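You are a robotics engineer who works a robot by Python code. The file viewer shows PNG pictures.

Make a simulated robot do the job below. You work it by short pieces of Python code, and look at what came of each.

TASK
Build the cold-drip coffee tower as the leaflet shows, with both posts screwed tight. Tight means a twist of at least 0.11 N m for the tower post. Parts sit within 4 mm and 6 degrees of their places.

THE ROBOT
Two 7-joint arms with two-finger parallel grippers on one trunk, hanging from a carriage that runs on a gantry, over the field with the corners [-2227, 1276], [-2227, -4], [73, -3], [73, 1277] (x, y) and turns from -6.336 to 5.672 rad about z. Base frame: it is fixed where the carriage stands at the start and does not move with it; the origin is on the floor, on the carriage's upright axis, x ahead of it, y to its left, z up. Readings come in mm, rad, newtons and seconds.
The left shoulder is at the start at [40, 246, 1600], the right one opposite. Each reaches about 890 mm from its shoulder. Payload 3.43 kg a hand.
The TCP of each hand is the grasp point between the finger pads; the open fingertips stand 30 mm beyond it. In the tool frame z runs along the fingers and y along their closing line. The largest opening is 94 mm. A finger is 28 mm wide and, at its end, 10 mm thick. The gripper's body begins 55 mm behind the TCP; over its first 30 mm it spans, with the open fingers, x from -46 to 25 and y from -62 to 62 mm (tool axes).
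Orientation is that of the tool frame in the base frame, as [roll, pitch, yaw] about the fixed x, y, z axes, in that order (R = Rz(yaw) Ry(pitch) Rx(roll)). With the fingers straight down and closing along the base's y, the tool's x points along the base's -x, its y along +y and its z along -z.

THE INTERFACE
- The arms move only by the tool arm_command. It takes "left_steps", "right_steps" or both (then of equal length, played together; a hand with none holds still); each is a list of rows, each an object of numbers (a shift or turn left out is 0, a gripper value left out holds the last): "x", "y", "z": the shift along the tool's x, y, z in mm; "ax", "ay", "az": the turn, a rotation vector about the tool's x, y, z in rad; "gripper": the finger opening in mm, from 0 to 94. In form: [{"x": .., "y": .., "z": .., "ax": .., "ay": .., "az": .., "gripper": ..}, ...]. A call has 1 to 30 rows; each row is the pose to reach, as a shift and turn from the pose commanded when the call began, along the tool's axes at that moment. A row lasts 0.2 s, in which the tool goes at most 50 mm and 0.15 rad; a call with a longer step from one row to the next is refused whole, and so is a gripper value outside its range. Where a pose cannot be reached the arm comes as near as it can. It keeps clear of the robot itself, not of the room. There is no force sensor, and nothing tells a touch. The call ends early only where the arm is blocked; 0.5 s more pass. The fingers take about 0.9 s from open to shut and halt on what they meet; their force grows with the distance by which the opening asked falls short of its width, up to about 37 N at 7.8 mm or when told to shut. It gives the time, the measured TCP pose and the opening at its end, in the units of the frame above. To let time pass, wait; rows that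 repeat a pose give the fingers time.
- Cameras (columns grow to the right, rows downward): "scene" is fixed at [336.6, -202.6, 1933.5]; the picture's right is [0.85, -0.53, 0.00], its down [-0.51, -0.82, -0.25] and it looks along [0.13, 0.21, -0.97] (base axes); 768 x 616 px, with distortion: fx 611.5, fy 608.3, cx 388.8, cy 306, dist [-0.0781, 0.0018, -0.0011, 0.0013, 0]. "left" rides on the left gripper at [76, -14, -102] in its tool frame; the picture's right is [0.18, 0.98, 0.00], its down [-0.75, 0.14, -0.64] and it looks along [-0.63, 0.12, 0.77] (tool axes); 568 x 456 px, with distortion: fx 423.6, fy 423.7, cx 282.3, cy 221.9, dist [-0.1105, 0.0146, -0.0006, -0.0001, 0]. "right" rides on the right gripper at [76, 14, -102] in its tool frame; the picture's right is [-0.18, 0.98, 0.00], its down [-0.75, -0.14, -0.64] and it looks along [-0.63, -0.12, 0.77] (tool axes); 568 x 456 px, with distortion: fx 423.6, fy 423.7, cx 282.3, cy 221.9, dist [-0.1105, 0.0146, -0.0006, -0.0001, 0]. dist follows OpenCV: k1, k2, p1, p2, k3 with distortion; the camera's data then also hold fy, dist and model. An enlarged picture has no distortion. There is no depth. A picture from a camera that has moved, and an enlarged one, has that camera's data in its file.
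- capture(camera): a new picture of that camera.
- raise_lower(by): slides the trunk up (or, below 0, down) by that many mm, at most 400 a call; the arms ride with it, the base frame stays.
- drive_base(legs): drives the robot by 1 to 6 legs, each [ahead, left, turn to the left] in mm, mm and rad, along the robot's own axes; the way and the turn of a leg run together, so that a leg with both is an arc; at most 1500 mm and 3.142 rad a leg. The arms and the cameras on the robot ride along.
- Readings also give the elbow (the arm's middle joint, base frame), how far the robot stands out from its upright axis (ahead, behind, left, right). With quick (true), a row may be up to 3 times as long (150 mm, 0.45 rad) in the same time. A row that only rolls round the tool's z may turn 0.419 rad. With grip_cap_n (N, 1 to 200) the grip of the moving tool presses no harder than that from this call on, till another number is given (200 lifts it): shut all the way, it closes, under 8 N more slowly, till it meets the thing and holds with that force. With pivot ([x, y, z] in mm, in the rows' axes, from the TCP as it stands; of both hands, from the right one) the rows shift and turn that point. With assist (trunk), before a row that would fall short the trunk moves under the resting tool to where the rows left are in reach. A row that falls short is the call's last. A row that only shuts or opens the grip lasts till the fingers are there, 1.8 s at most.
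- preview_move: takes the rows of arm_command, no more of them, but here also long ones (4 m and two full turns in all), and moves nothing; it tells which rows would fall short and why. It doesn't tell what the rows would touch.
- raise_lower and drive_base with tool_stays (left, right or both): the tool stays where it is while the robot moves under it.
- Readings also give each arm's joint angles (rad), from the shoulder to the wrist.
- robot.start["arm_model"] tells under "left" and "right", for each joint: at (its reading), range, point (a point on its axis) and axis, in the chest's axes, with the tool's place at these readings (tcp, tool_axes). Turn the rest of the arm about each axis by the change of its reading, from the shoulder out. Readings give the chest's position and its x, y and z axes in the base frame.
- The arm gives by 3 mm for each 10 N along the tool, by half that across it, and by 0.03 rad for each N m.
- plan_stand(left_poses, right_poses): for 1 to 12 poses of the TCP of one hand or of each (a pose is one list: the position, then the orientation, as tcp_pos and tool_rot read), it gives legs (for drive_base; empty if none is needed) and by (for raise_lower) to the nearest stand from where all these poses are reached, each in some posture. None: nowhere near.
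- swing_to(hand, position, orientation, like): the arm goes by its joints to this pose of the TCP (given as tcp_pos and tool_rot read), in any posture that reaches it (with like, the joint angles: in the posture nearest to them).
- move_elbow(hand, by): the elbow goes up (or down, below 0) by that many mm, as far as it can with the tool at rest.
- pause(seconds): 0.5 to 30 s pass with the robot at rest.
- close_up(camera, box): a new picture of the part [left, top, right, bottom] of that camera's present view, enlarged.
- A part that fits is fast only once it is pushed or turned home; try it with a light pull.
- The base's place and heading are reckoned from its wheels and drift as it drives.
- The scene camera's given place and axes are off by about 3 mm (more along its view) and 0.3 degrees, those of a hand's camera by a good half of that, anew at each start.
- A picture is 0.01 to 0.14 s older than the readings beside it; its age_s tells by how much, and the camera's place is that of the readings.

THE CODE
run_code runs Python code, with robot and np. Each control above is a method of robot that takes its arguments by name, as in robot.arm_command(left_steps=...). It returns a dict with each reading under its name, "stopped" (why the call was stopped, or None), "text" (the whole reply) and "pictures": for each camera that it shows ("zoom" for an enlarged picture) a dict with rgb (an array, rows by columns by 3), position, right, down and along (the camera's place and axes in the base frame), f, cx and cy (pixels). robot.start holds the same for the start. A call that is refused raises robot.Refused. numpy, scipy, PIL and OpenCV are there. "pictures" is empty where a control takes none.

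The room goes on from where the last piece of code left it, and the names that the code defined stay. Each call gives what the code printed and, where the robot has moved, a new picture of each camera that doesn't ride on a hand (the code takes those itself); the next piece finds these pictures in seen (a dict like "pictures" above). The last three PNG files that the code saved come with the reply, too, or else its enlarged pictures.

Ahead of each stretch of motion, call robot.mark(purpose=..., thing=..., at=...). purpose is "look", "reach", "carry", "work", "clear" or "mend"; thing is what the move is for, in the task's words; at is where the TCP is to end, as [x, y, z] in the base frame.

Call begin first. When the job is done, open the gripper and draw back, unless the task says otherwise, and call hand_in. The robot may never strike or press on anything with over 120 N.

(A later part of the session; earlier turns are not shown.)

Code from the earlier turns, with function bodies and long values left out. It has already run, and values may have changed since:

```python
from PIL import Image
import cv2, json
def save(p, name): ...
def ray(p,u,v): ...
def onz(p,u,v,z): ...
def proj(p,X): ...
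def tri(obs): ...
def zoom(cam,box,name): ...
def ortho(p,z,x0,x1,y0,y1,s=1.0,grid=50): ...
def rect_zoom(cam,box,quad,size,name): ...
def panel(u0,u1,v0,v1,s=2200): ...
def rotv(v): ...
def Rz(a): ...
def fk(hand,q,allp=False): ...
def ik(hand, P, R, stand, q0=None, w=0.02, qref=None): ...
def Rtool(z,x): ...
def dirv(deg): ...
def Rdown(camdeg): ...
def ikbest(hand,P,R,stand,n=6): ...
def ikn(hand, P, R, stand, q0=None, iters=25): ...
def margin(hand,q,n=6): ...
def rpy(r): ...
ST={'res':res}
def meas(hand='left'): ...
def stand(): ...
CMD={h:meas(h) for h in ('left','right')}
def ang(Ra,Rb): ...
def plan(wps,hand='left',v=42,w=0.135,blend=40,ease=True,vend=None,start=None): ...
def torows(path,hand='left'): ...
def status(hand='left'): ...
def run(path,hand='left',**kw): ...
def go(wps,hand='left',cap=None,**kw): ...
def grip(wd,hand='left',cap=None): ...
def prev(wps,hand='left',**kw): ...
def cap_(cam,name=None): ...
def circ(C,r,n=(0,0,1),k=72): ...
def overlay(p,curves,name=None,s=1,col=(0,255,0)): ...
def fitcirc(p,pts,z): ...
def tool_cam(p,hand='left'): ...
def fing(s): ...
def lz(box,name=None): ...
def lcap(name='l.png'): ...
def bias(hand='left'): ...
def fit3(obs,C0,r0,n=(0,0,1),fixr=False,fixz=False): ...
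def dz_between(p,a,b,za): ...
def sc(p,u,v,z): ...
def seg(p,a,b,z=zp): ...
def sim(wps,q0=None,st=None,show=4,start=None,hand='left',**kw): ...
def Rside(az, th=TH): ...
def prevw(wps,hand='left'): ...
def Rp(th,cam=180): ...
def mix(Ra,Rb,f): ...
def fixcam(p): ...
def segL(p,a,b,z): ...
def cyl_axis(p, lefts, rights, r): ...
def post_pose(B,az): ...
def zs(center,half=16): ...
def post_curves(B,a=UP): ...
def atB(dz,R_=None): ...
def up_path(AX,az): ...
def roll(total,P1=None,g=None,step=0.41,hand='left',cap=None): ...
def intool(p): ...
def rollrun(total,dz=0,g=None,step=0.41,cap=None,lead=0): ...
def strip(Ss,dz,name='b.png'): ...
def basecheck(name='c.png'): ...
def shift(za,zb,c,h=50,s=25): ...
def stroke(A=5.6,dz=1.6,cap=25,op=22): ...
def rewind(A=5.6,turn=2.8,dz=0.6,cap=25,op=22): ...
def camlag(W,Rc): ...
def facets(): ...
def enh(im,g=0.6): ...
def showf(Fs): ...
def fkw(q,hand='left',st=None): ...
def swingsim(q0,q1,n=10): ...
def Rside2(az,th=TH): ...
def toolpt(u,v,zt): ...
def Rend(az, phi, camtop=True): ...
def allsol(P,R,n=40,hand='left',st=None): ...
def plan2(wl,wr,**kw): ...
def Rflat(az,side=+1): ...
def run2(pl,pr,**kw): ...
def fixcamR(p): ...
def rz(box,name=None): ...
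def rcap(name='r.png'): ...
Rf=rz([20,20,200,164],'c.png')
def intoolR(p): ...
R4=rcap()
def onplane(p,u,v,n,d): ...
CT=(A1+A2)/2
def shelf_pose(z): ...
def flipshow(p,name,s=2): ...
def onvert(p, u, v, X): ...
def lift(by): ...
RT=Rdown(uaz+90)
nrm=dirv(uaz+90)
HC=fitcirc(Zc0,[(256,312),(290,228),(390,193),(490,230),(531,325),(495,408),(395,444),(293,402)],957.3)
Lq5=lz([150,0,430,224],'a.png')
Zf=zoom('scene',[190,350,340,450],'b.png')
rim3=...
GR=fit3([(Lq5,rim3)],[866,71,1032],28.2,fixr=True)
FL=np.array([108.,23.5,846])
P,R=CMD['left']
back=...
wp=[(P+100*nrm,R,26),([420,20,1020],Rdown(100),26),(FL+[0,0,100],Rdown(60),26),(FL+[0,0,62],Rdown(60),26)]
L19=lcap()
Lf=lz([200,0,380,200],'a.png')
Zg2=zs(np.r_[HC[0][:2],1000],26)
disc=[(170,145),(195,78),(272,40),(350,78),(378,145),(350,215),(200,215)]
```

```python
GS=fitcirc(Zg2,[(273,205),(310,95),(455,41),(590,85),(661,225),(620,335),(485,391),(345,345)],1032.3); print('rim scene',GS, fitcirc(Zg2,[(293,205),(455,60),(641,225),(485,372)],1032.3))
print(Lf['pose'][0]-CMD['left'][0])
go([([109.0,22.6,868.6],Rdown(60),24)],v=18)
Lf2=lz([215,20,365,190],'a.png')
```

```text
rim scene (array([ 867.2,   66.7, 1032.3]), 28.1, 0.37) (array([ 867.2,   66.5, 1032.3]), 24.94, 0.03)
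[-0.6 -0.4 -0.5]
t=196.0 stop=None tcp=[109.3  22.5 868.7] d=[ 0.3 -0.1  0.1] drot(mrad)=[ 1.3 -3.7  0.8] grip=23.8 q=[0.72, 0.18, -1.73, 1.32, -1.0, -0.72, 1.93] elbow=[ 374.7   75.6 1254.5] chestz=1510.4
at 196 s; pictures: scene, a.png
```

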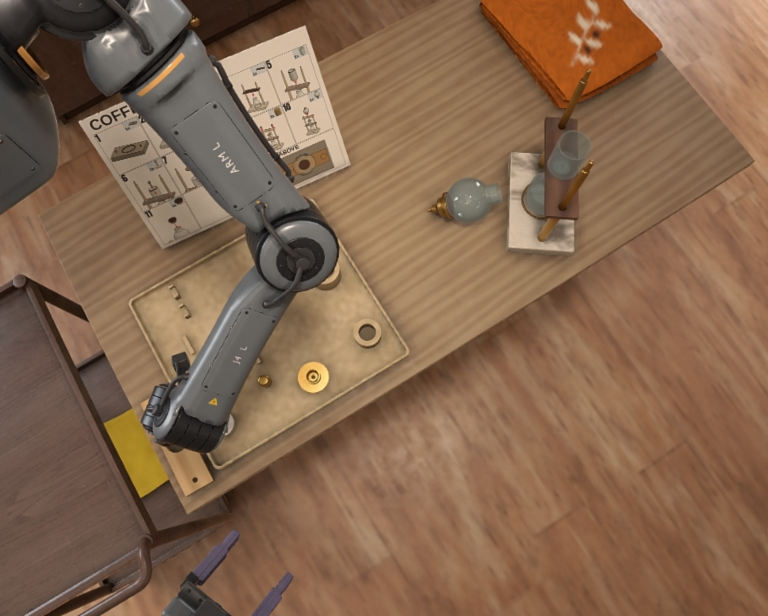

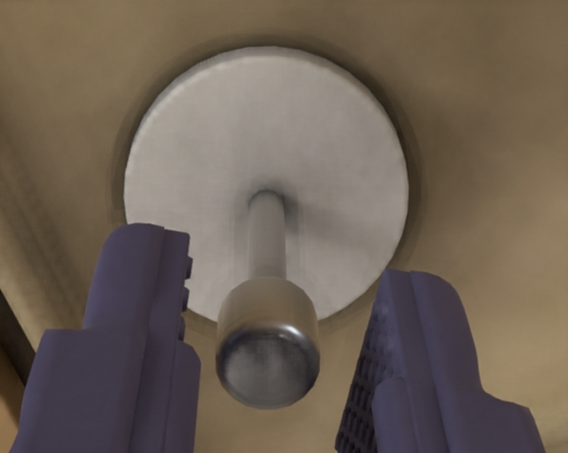

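```python
d2=[(124,190),(150,105),(205,63),(268,52),(345,70),(392,120),(409,192),(395,255),(330,316),(205,316)]
f=fit3([(intool(Lf2),d2)],[0,0,78],24.0,fixr=True); print(f, onvert(intool(Lf2),268,368,f[0]), fit3([(intool(Lf2),[(216,358),(230,395),(268,409),(306,393),(320,358)])],[0,0,24],7.0,fixr=True))
grip(0,cap=15)
Lf3=lz([215,20,365,190],'a.png')
```

```text
(array([ 1.8, -0.4, 73. ]), 24.0, 0.37) (-0.01, 20.23) (array([-0.3, -0.1, 24.6]), 7.0, 0.11)
t=197.5 stop=None tcp=[109.3  22.4 868.7] d=[ 0.3 -0.2  0.1] drot(mrad)=[ 0.8 -4.6  0.8] grip=12.4 q=[0.72, 0.18, -1.73, 1.32, -1.0, -0.72, 1.93] elbow=[ 374.7   75.6 1254.5] chestz=1510.4
at 198 s; pictures: scene, a.png
```

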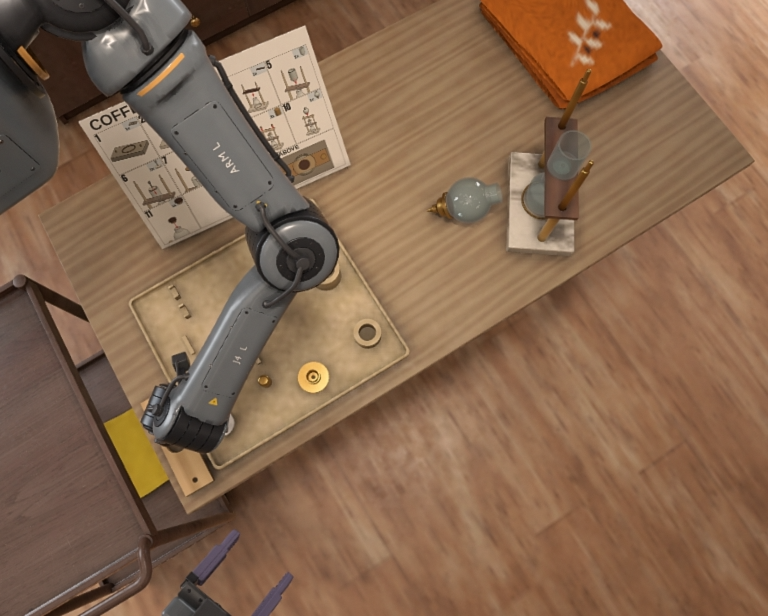

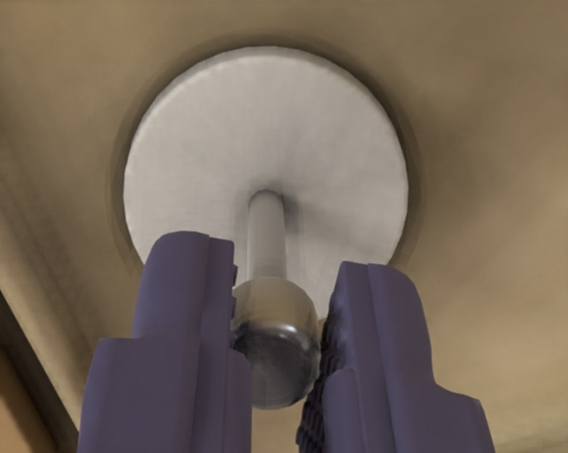

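```python
robot.mark(purpose='carry', thing='filter', at=[866.6,69,1044])
P=CMD['left'][0]; GC=np.array([866.6,68.0,0])
wp=[(P+[0,0,100],Rdown(60)),([450,10,1060],Rdown(100)),(GC+110*nrm+[0,0,1136],RT),(GC+[0,0,1133],RT),(GC+[0,0,1120],RT)]
prev(wp,blend=40,v=42)
go(wp,blend=40,v=42)
Lf4=lz([195,0,385,190],'a.png'); Zg3=zs(np.r_[HC[0][:2],1030],20)
overlay(Zg3,[circ(GS[0]+[0,0,12],24.3)],'b.png'); Rs6=rz([270,75,365,151]); flipshow(Rs6,'c.png')
```

```text
24 rows; every row is in reach
t=202.8 stop=None tcp=[ 865.1   69.1 1120.3] d=[-1.5  1.1  0.3] drot(mrad)=[ 2.7 -0.7 -0.4] grip=12.4 q=[1.08, 1.36, -1.45, 0.78, -1.25, 0.18, 1.83] elbow=[ 650.7  240.2 1469.7] chestz=1511.5
at 203 s; pictures: scene, a.png, b.png, c.png
```

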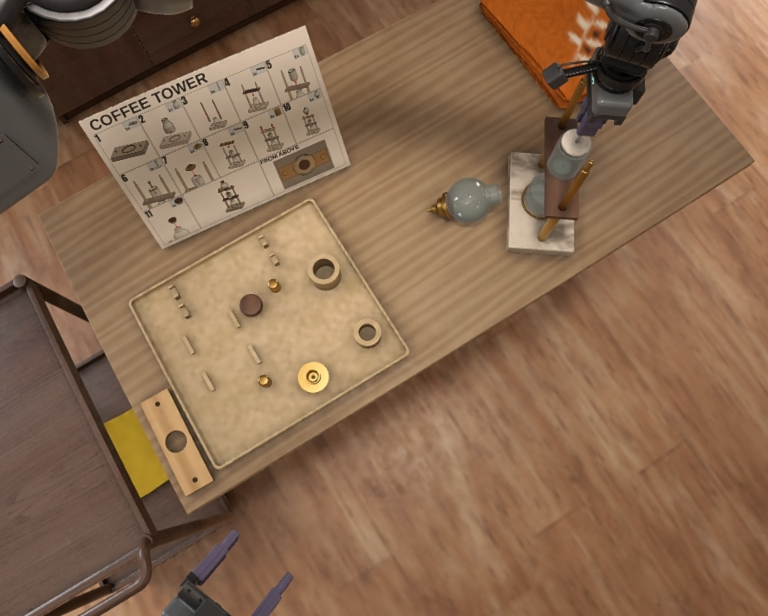

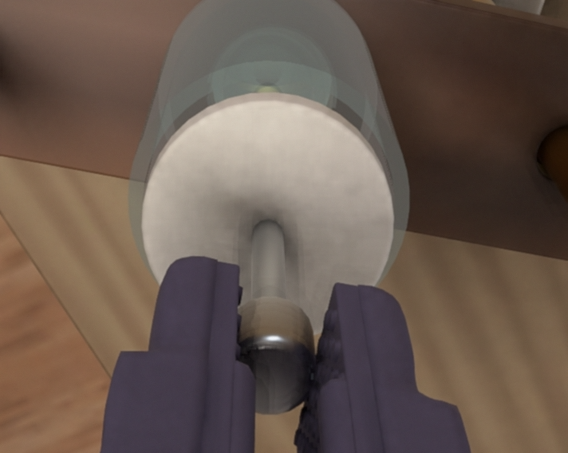

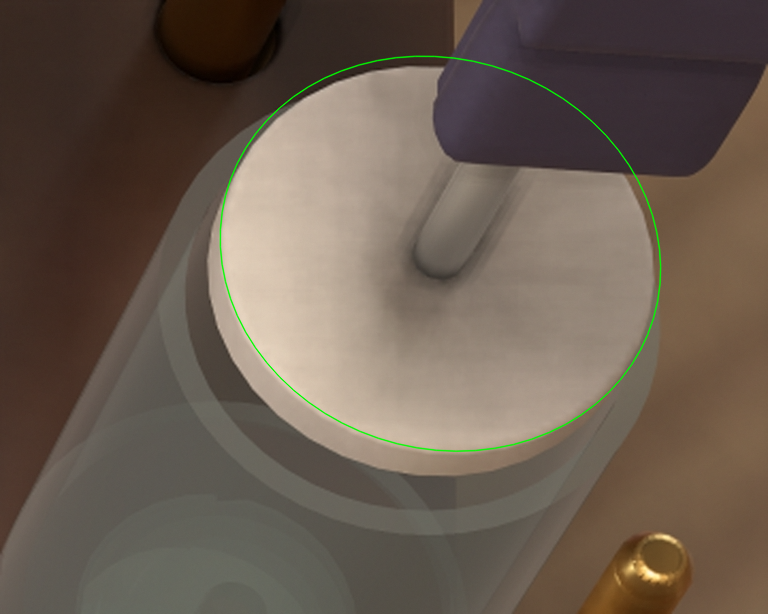

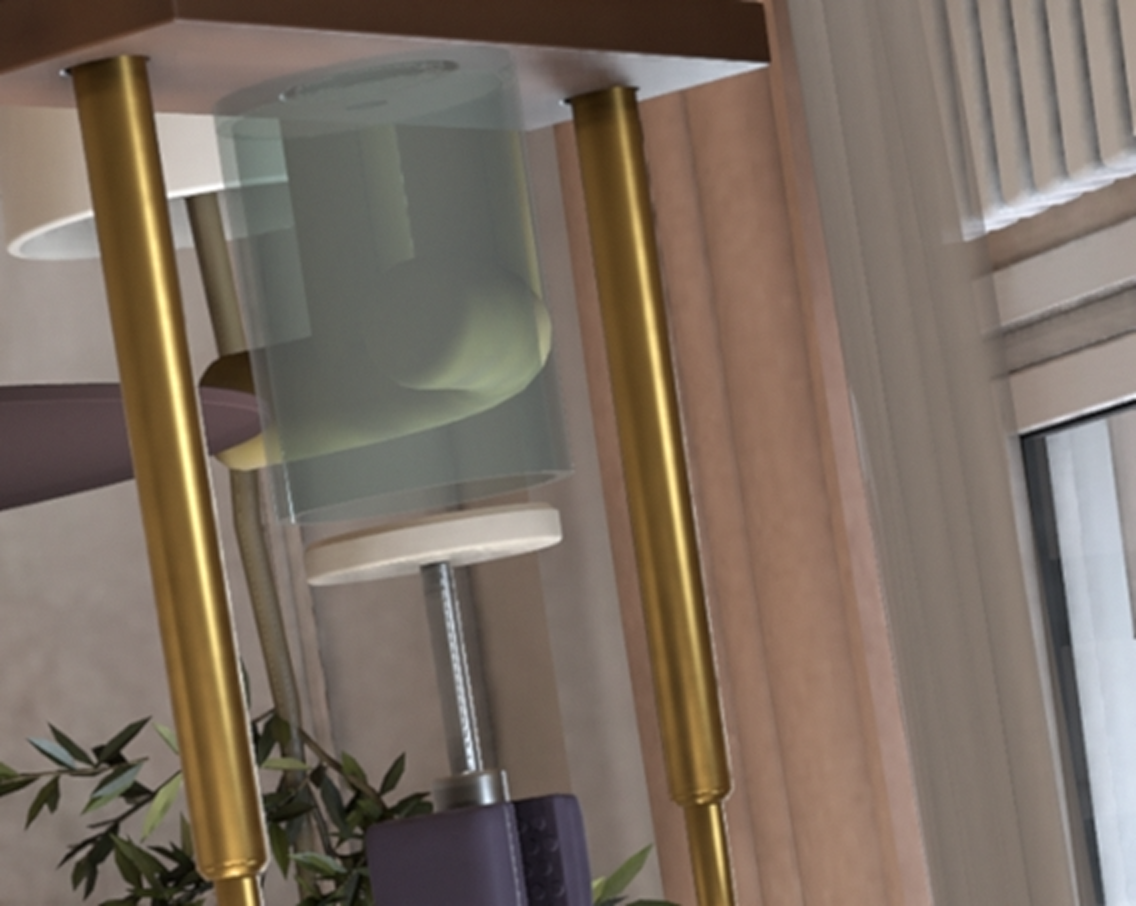

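```python
P,R=CMD['left']; Pc=P+0.5*dirv(20)
go([(Pc-[0,0,3],R),(Pc-[0,0,14],R)],v=7,ease=False)
```

```text
t=203.6 stop=None tcp=[ 866.2   69.5 1105.4] d=[-0.9  1.3 -0.6] drot(mrad)=[ 4.3 -1.9 -0.4] grip=12.4 q=[1.05, 1.34, -1.45, 0.75, -1.22, 0.2, 1.83] elbow=[ 647.9  233.7 1460.3] chestz=1511.5
at 204 s; pictures: scene
```

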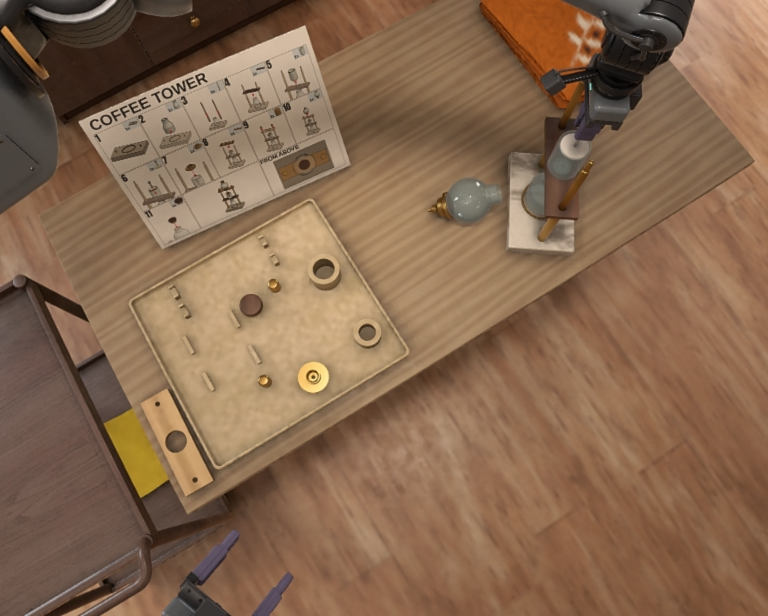

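```python
Rs6=rz([270,65,365,141]); flipshow(Rs6,'c.png'); Lf4=lz([195,0,385,190],'a.png')
```

```text
at 204 s; pictures: c.png, a.png
```

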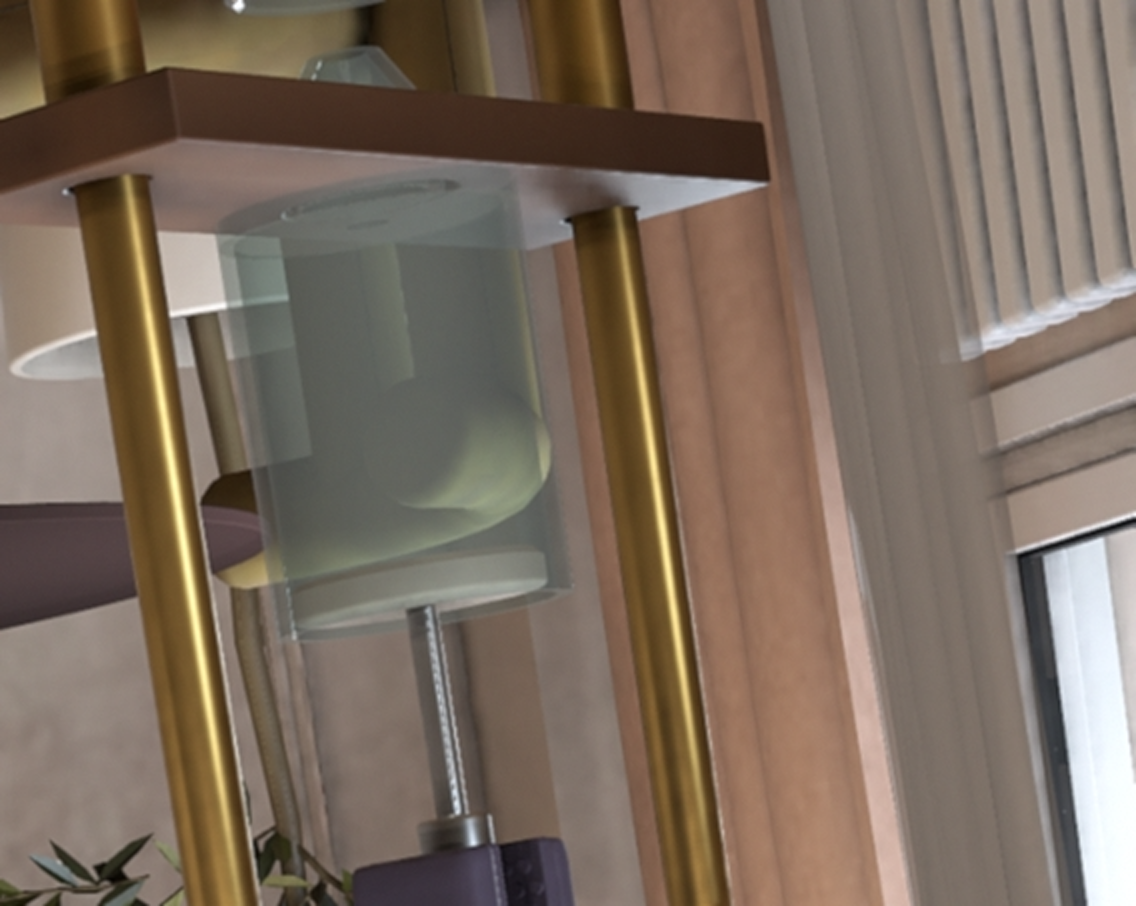

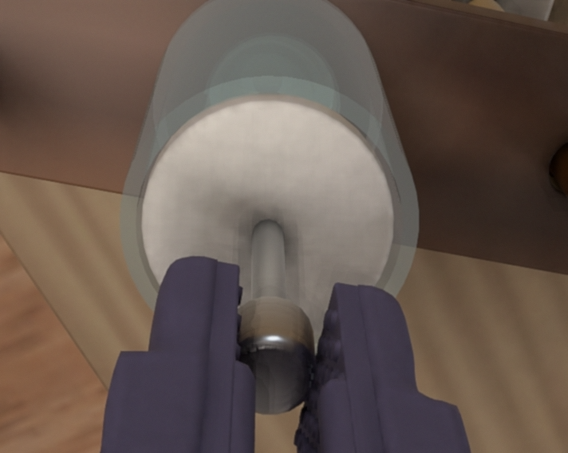

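```python
go([(np.r_[Pc[:2]+[0.1,0.1],1045.5],R)],v=14)
Rs6=rz([270,55,365,131]); flipshow(Rs6,'c.png'); Lf4=lz([170,0,410,220],'a.png'); print(Lf4['pose'][0]-CMD['left'][0])
```

```text
t=205.1 stop=None tcp=[ 867.5   70.4 1046. ] d=[0.3 2.1 0.5] drot(mrad)=[ 4.3 -1.9 -0.4] grip=12.4 q=[0.98, 1.2, -1.57, 0.57, -1.07, 0.34, 1.85] elbow=[ 634.2  202.5 1427.3] chestz=1511.2
[0.2 1.5 0. ]
at 205 s; pictures: scene, c.png, a.png
```

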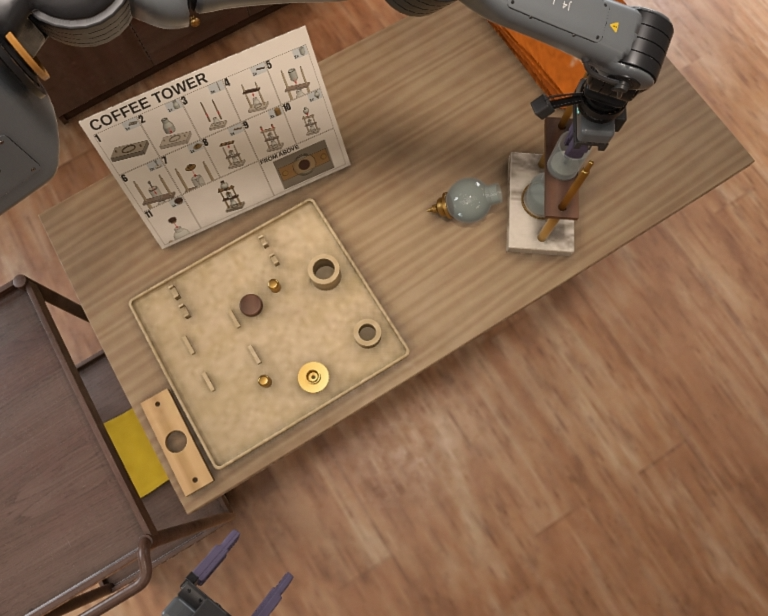

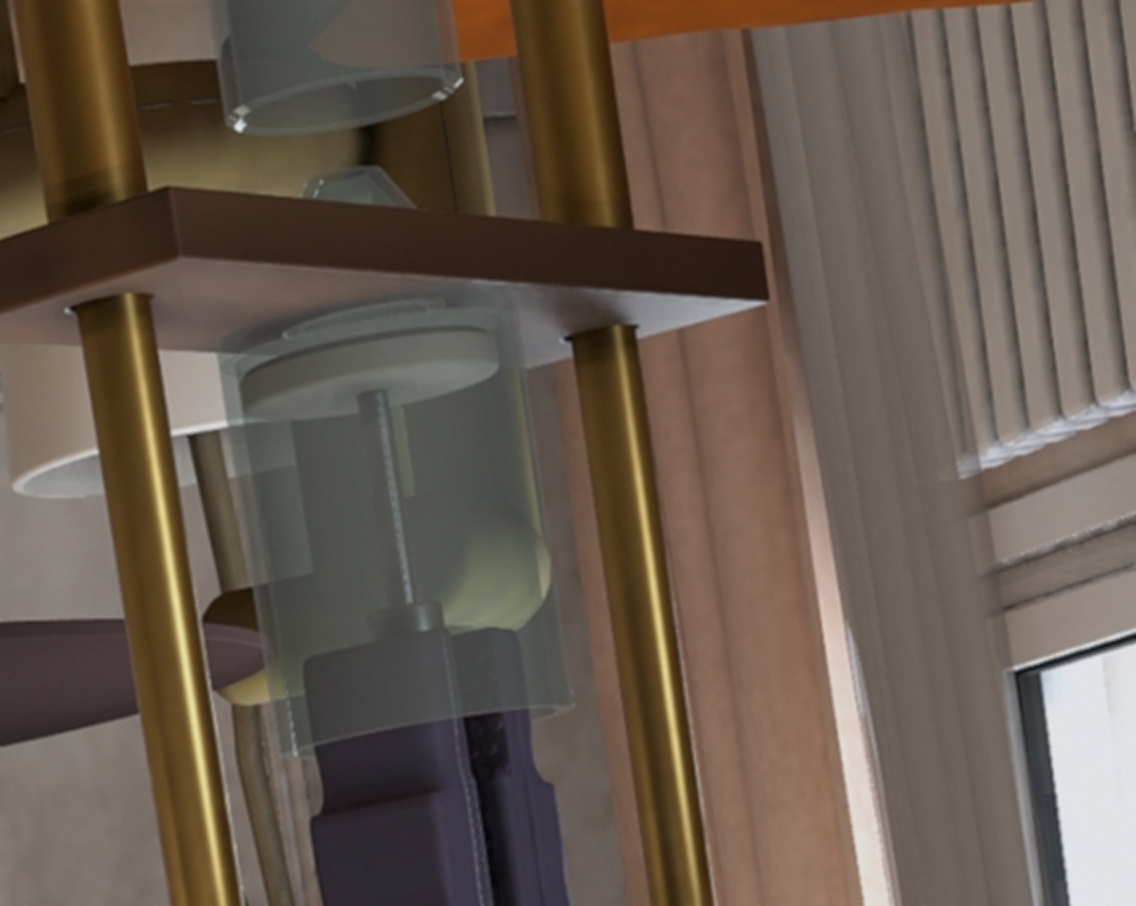

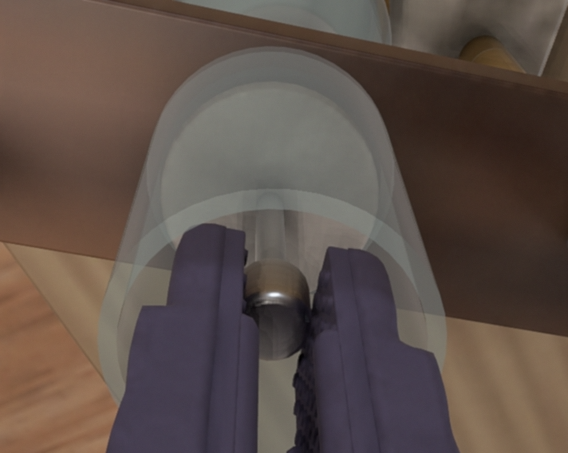

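```python
P,R=CMD['left']
run([(P-[0,0,2.5],R,None)])
robot.mark(purpose='clear', thing='filter', at=[867,69,1082])
grip(17)
Rs6=rz([270,55,365,131]); flipshow(Rs6,'b.png')
go([(P+[0,0,36],R,17)],v=14)
Rs7=rz([270,55,365,131]); flipshow(Rs7,'c.png'); Lf5=lz([170,0,410,220],'a.png')
```

```text
t=205.5 stop=None tcp=[ 867.7   69.4 1043.8] d=[0.5 1.1 0.8] drot(mrad)=[ 4.3 -1.9 -0.4] grip=12.4 q=[0.97, 1.2, -1.57, 0.56, -1.07, 0.34, 1.85] elbow=[ 635.9  200.4 1425. ] chestz=1511.3
t=206.3 stop=None tcp=[ 867.8   68.7 1042.1] d=[ 0.6  0.4 -0.9] drot(mrad)=[ 4.3 -1.9 -0.4] grip=17.4 q=[0.97, 1.2, -1.58, 0.56, -1.07, 0.34, 1.85] elbow=[ 633.5  200.4 1424. ] chestz=1511.2
t=207.8 stop=None tcp=[ 866.3   70.  1081.7] d=[-0.9  1.7  0.2] drot(mrad)=[ 4.3 -1.9 -0.4] grip=17.4 q=[1.04, 1.3, -1.53, 0.7, -1.15, 0.26, 1.85] elbow=[ 644.4  223.2 1450.4] chestz=1511.2
at 208 s; pictures: scene, b.png, c.png, a.png
```

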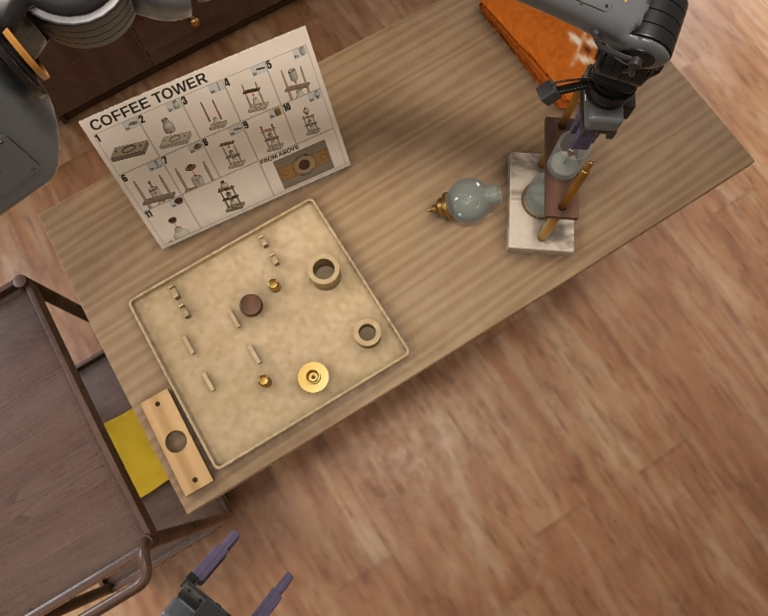

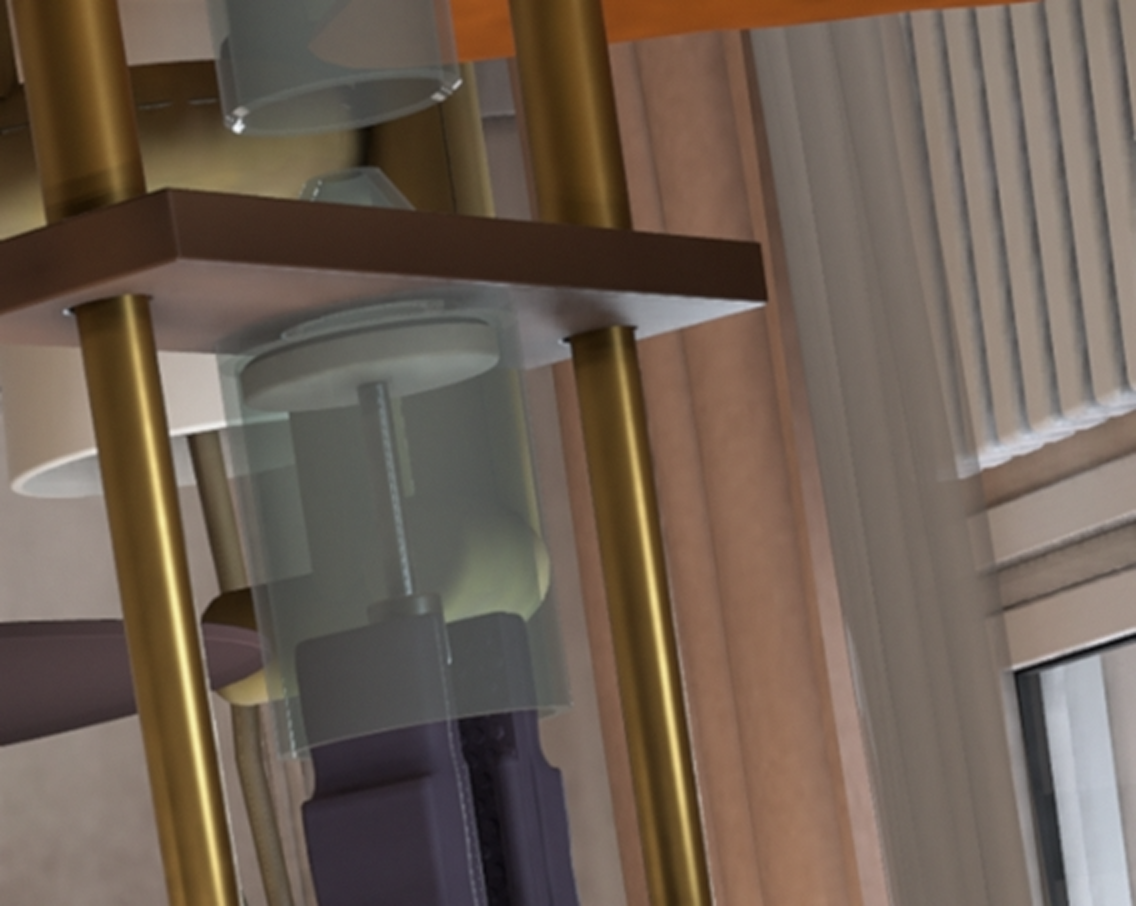

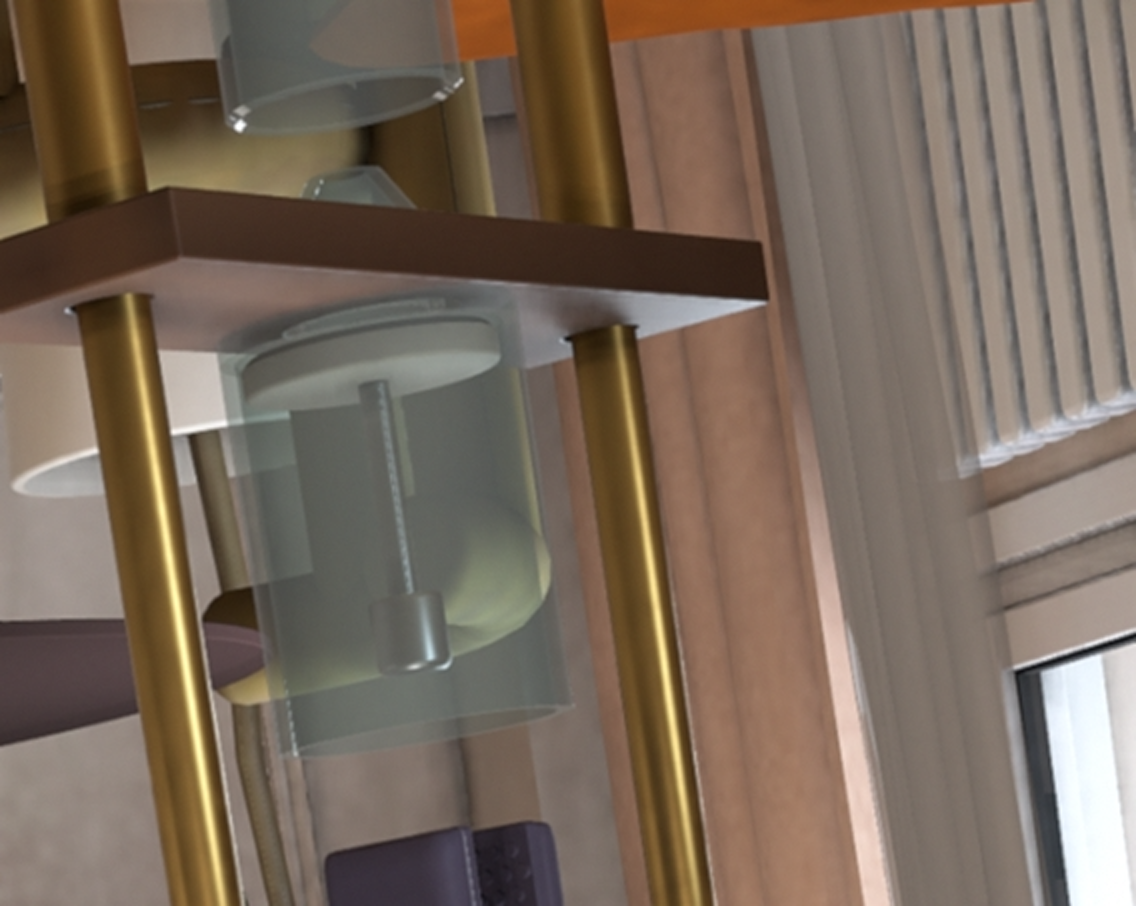

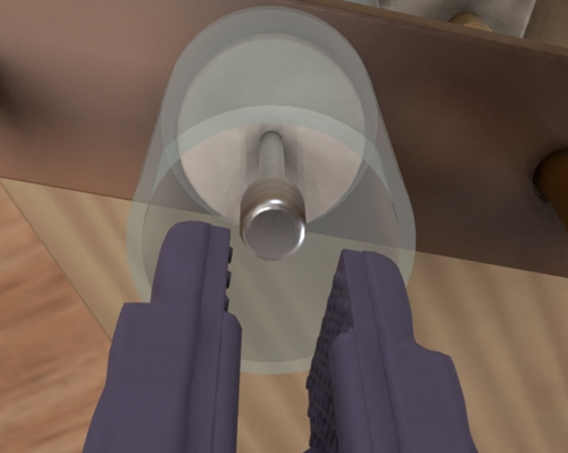

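```python
fl=[(555,187),(580,131),(633,110),(690,133),(712,188),(688,243),(633,265),(578,242)]
bs=[(591,185),(628,149),(666,185),(628,221)]
for z in (795,800): print(fitcirc(Zf,fl,z))
for z in (808,815): print(fitcirc(Zf,bs,z))
LD=fitcirc(Zf,fl,798)[0]+[-0.3,2.0,0]; P,R=CMD['left']
wp=[(P+100*nrm,R,44),([480,20,1000],Rdown(100),44),(np.r_[LD[:2],900],Rdown(70),44),(np.r_[LD[:2],868],Rdown(70),44)]
back=[(np.r_[LD[:2],830],Rdown(70)),(np.r_[LD[:2],920],Rdown(70)),([520,20,1040],Rdown(110)),(CT+110*nrm+[0,0,1100],R),(CT+[0,0,1100],R),(CT+[0,0,1066],R)]
t=prevw(wp+back); print(t); assert 'every' in t
robot.mark(purpose='reach', thing='lid', at=[LD[0],LD[1],830])
go(wp,blend=50)
L20=lcap(); Ll=lz([170,0,400,184],'a.png')
```

```text
(array([299.6,   4.6, 795. ]), 29.02, 0.46)
(array([299.8,   3.7, 800. ]), 28.9, 0.46)
(array([298.8,   3.9, 808. ]), 13.53, 0.26)
(array([299. ,   2.6, 815. ]), 13.44, 0.26)
every row is in reach
t=212.5 stop=None tcp=[299.6   6.9 868.6] d=[0.2 0.8 0.6] drot(mrad)=[ 1.7 -1.2  1.3] grip=44.6 q=[0.76, 0.64, -1.71, 1.52, -0.84, -0.59, 1.8] elbow=[ 517.6  115.5 1298.5] chestz=1510.7
at 213 s; pictures: scene, l.png, a.png
```

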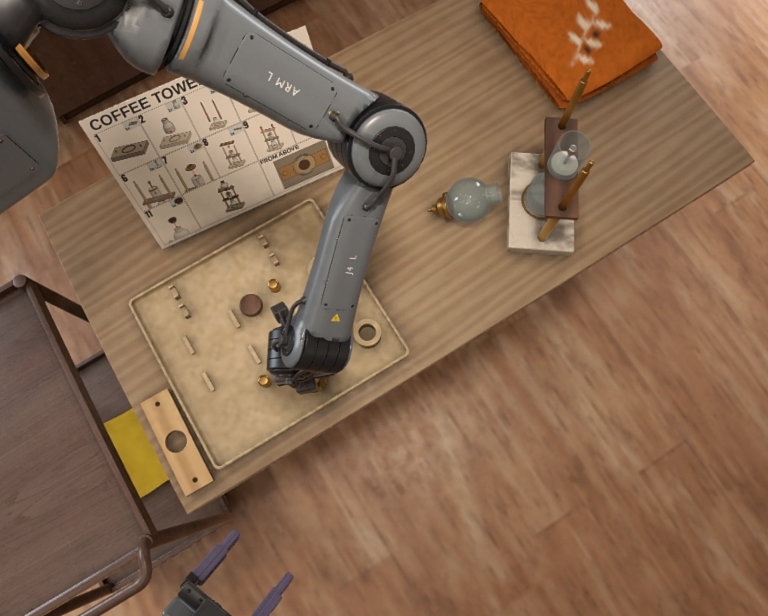

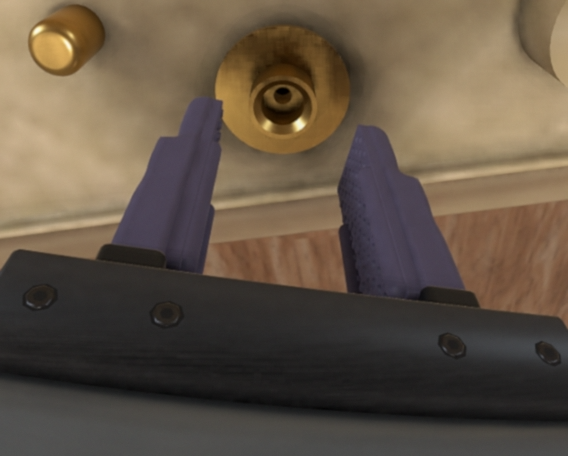

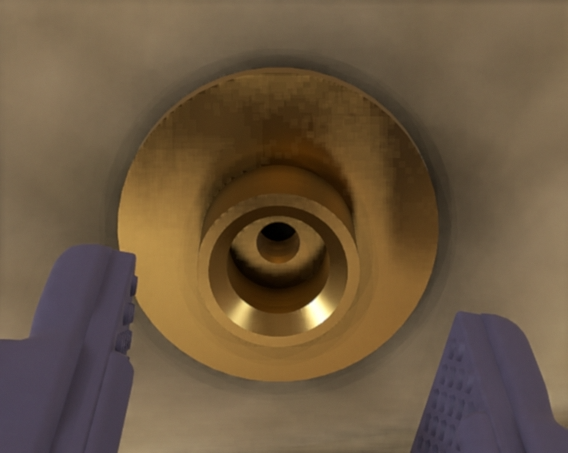

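```python
fL=[(118,225),(150,130),(215,84),(278,73),(345,86),(405,132),(438,228),(408,320),(345,368),(276,381),(210,367),(147,318)]
bL=[(197,272),(220,217),(278,194),(338,217),(360,272),(338,325),(278,348),(220,326)]
f=fit3([(Ll,fL)],LD,29.0,fixr=True); print(f); b=fit3([(Ll,bL)],LD+[0,0,14],13.5,fixr=True); print(b, onvert(Ll,278.5,271.5,f[0]))
for z in (810,813,816): print(fitcirc(Ll,bL,z))
```

```text
(array([299.5,   8.5, 798.3]), 29.0, 0.3)
(array([300. ,  11.2, 817.7]), 13.5, 0.12) (0.09, 810.24)
(array([299.4,   7.7, 810. ]), 14.18, 0.13)
(array([299.7,   9.1, 813. ]), 13.91, 0.13)
(array([299.9,  10.5, 816. ]), 13.65, 0.12)
at 213 s; pictures: none, as the robot has not moved
```

```python
go([([299.3,7.4,830.8],Rdown(70),40)],v=18)
grip(0,cap=20)
Ll2=lz([170,20,400,230],'a.png')
robot.mark(purpose='carry', thing='lid', at=[866.6,69,1068])
P=CMD['left'][0]; GC=np.array([866.9,68.0,0])
wp=[(P+[0,0,80],Rdown(70)),([540,20,1050],Rdown(110)),(GC+110*nrm+[0,0,1100],RT),(GC+[0,0,1098],RT),(GC+[0,0,1085],RT)]
prev(wp,blend=40,v=42)
assert 25<ST['res']['left_gripper_width']<30
go(wp,blend=40,v=42)
Ll3=lz([170,20,400,230],'a.png'); Zg3=zs(np.r_[HC[0][:2],1035],20)
overlay(Zg3,[circ(GS[0]+[0,0,20],29),circ(GS[0],28.1)],'b.png'); Rs6=rz([270,75,365,151]); flipshow(Rs6,'c.png')
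```

```text
t=213.8 stop=None tcp=[299.3   6.8 831.8] d=[ 0.  -0.6  1. ] drot(mrad)=[ 1.7 -1.2  1.3] grip=40.6 q=[0.73, 0.58, -1.75, 1.38, -0.74, -0.54, 1.74] elbow=[ 495.6  115.2 1282.1] chestz=1510.9
t=215.0 stop=None tcp=[299.3   6.8 831.8] d=[ 0.  -0.6  1. ] drot(mrad)=[-0.2 -0.6  1.3] grip=27.3 q=[0.73, 0.58, -1.75, 1.38, -0.74, -0.54, 1.74] elbow=[ 495.6  115.2 1282.1] chestz=1510.9
20 rows; every row is in reach
t=219.5 stop=None tcp=[ 867.3   69.6 1085.4] d=[0.4 1.6 0.4] drot(mrad)=[-2.  -7.2  3.6] grip=27.2 q=[0.95, 1.3, -1.38, 0.7, -1.18, 0.2, 1.82] elbow=[ 643.6  230.3 1451.3] chestz=1514.9
at 219 s; pictures: scene, a.png, b.png, c.png
```

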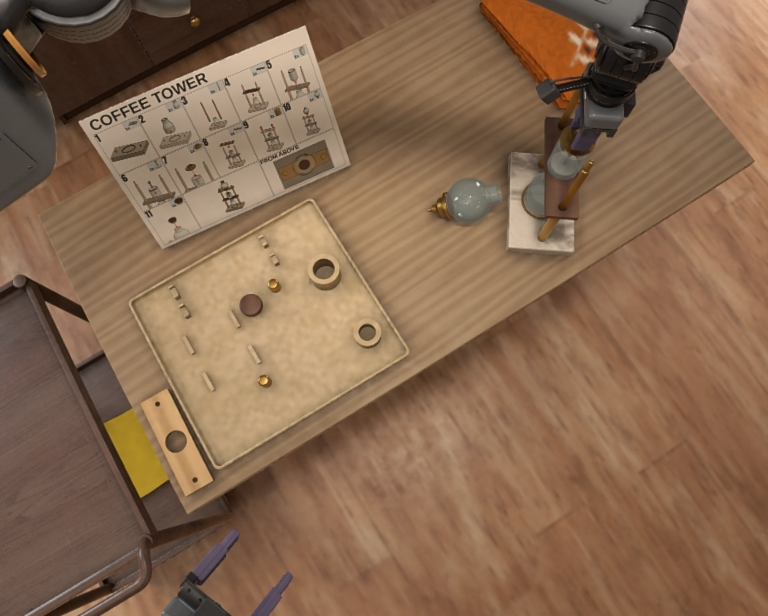

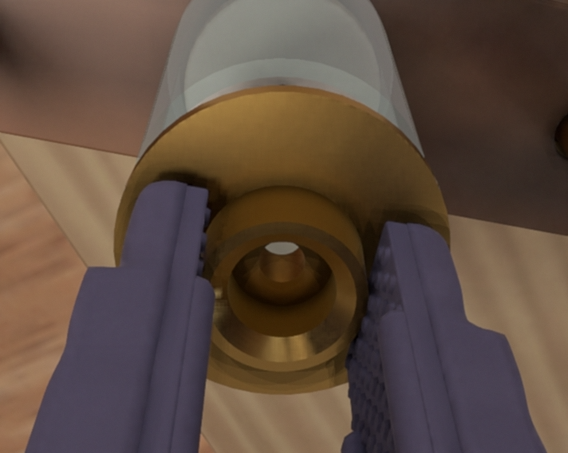

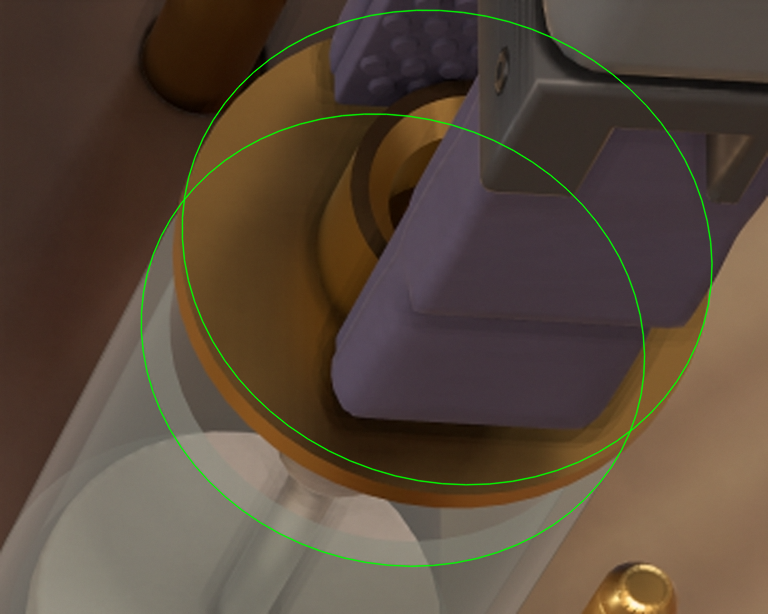

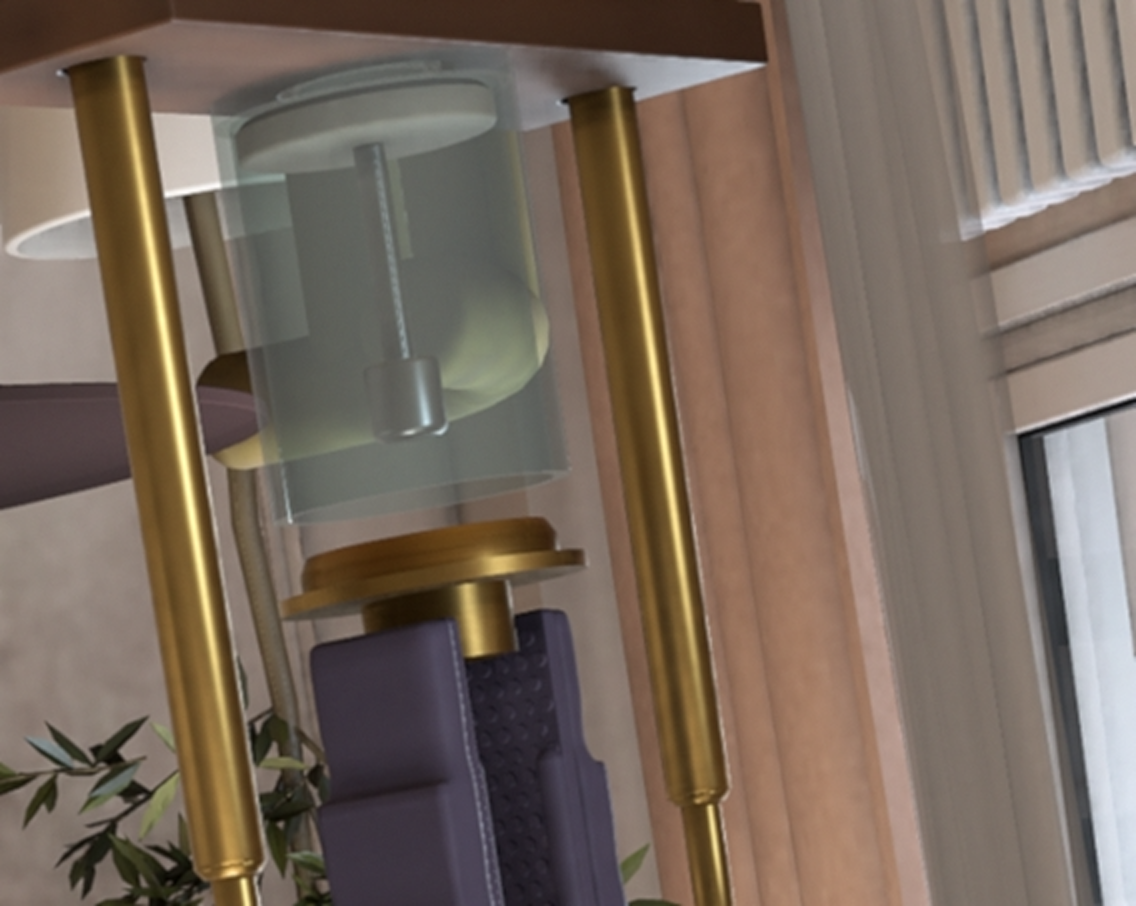

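```python
P,R=CMD['left']
go([(P+[0,0.1,-15.6],R)],v=6,ease=False)
Rs6=rz([270,65,365,141]); flipshow(Rs6,'c.png'); Ll3=lz([170,20,400,230]); print(Ll3['pose'][0]-CMD['left'][0])
Zl=zoom('scene',[125,380,245,505],'b.png')
```

```text
t=220.5 stop=None tcp=[ 866.5   69.6 1069.3] d=[-0.4  1.5 -0.1] drot(mrad)=[3.6 2.3 0.6] grip=27.2 q=[0.94, 1.25, -1.4, 0.61, -1.17, 0.23, 1.79] elbow=[ 639.9  214.1 1441.8] chestz=1515.0
[0.3 1.  0.7]
at 220 s; pictures: scene, c.png, b.png
```

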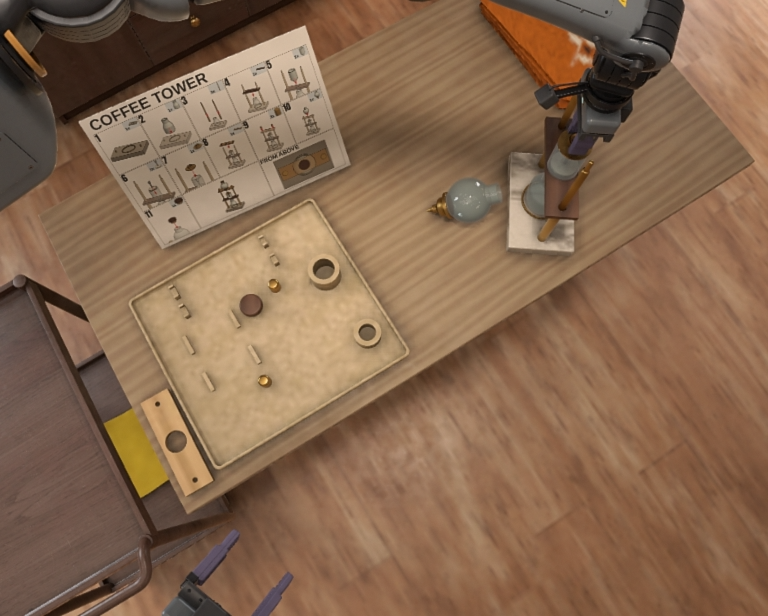

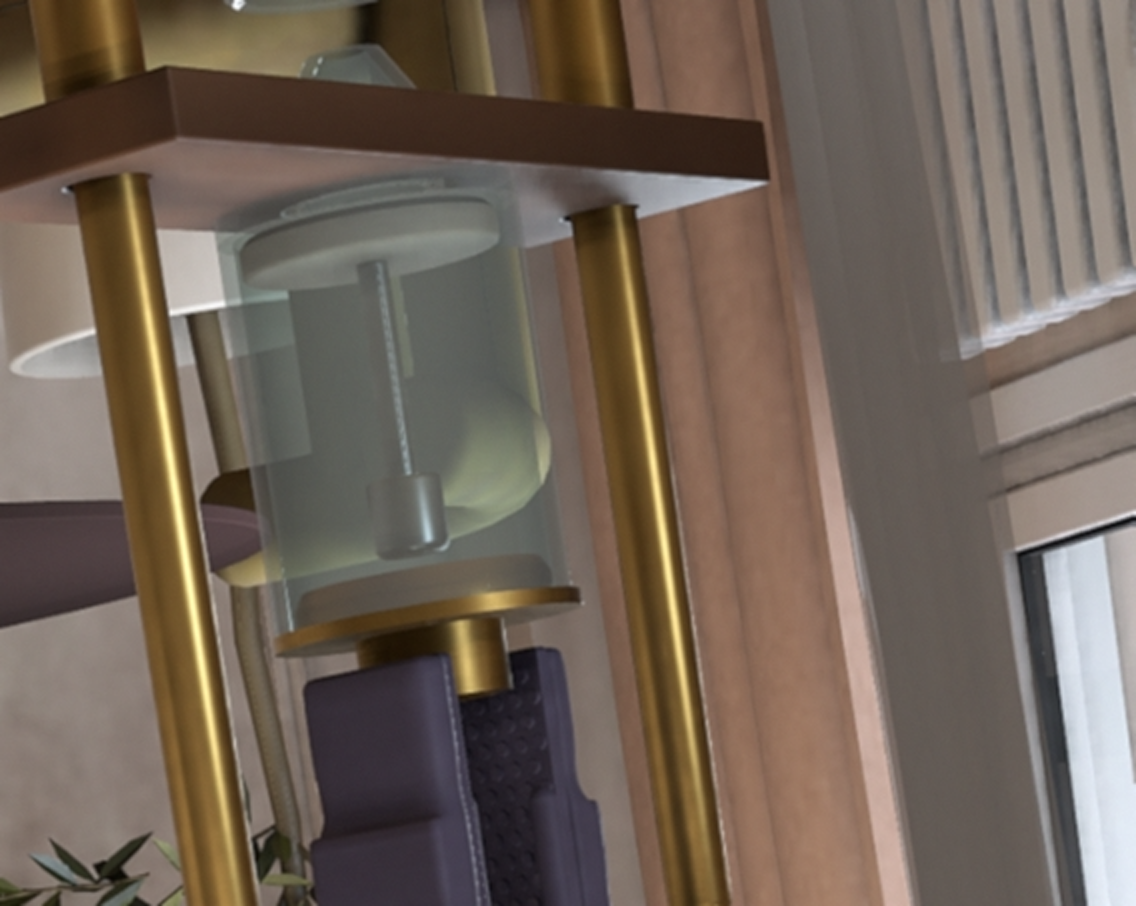

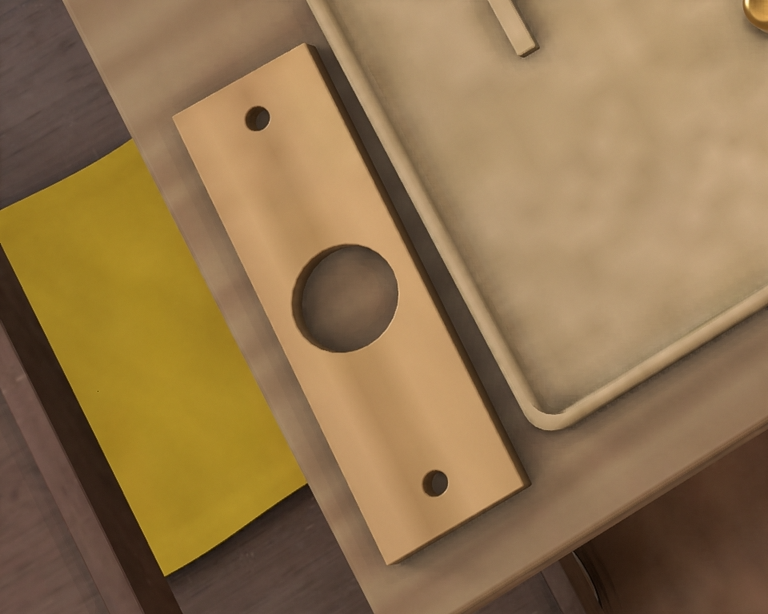

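```python
zt=794
h1=fitcirc(Zl,[(245,118),(257,106),(270,118),(258,131)],zt); h2=fitcirc(Zl,[(422,483),(435,470),(448,483),(435,497)],zt); hc=fitcirc(Zl,[(292,300),(310,258),(348,243),(385,258),(399,293),(380,337),(342,353),(305,335)],zt)
print(h1,h2,hc,np.linalg.norm(h1[0]-h2[0]))
print([onz(Zl,*c,zt) for c in ((172,118),(307,43),(524,486),(387,564))])
print('thick',dz_between(Zl,(307,43),(315,47),zt),dz_between(Zl,(524,486),(531,485),zt))
Zl2=zoom('scene',[180,410,220,442],'a.png')
Image.fromarray(cv2.resize(L19['rgb'][0:260,60:300],None,fx=3.5,fy=3.5,interpolation=cv2.INTER_CUBIC)).save('b.png')
Image.fromarray(cv2.resize(R4['rgb'][0:120,60:420],None,fx=3,fy=3,interpolation=cv2.INTER_CUBIC)).save('c.png')
```

```text
(array([ 23.7, 115. , 794. ]), 4.91, 0.0) (array([ 19.3, -44.6, 794. ]), 4.95, 0.0) (array([ 21.9,  35.4, 794. ]), 20.69, 0.5) 159.65651808503378
[array([ -4.6, 132.9, 794. ]), array([ 53.6, 131.2, 794. ]), array([ 47.7, -63.4, 794. ]), array([ -9.5, -61. , 794. ])]
thick (np.float64(-9.5), np.float64(0.5)) (np.float64(-9.5), np.float64(0.08))
at 220 s; pictures: a.png, b.png, c.png
```

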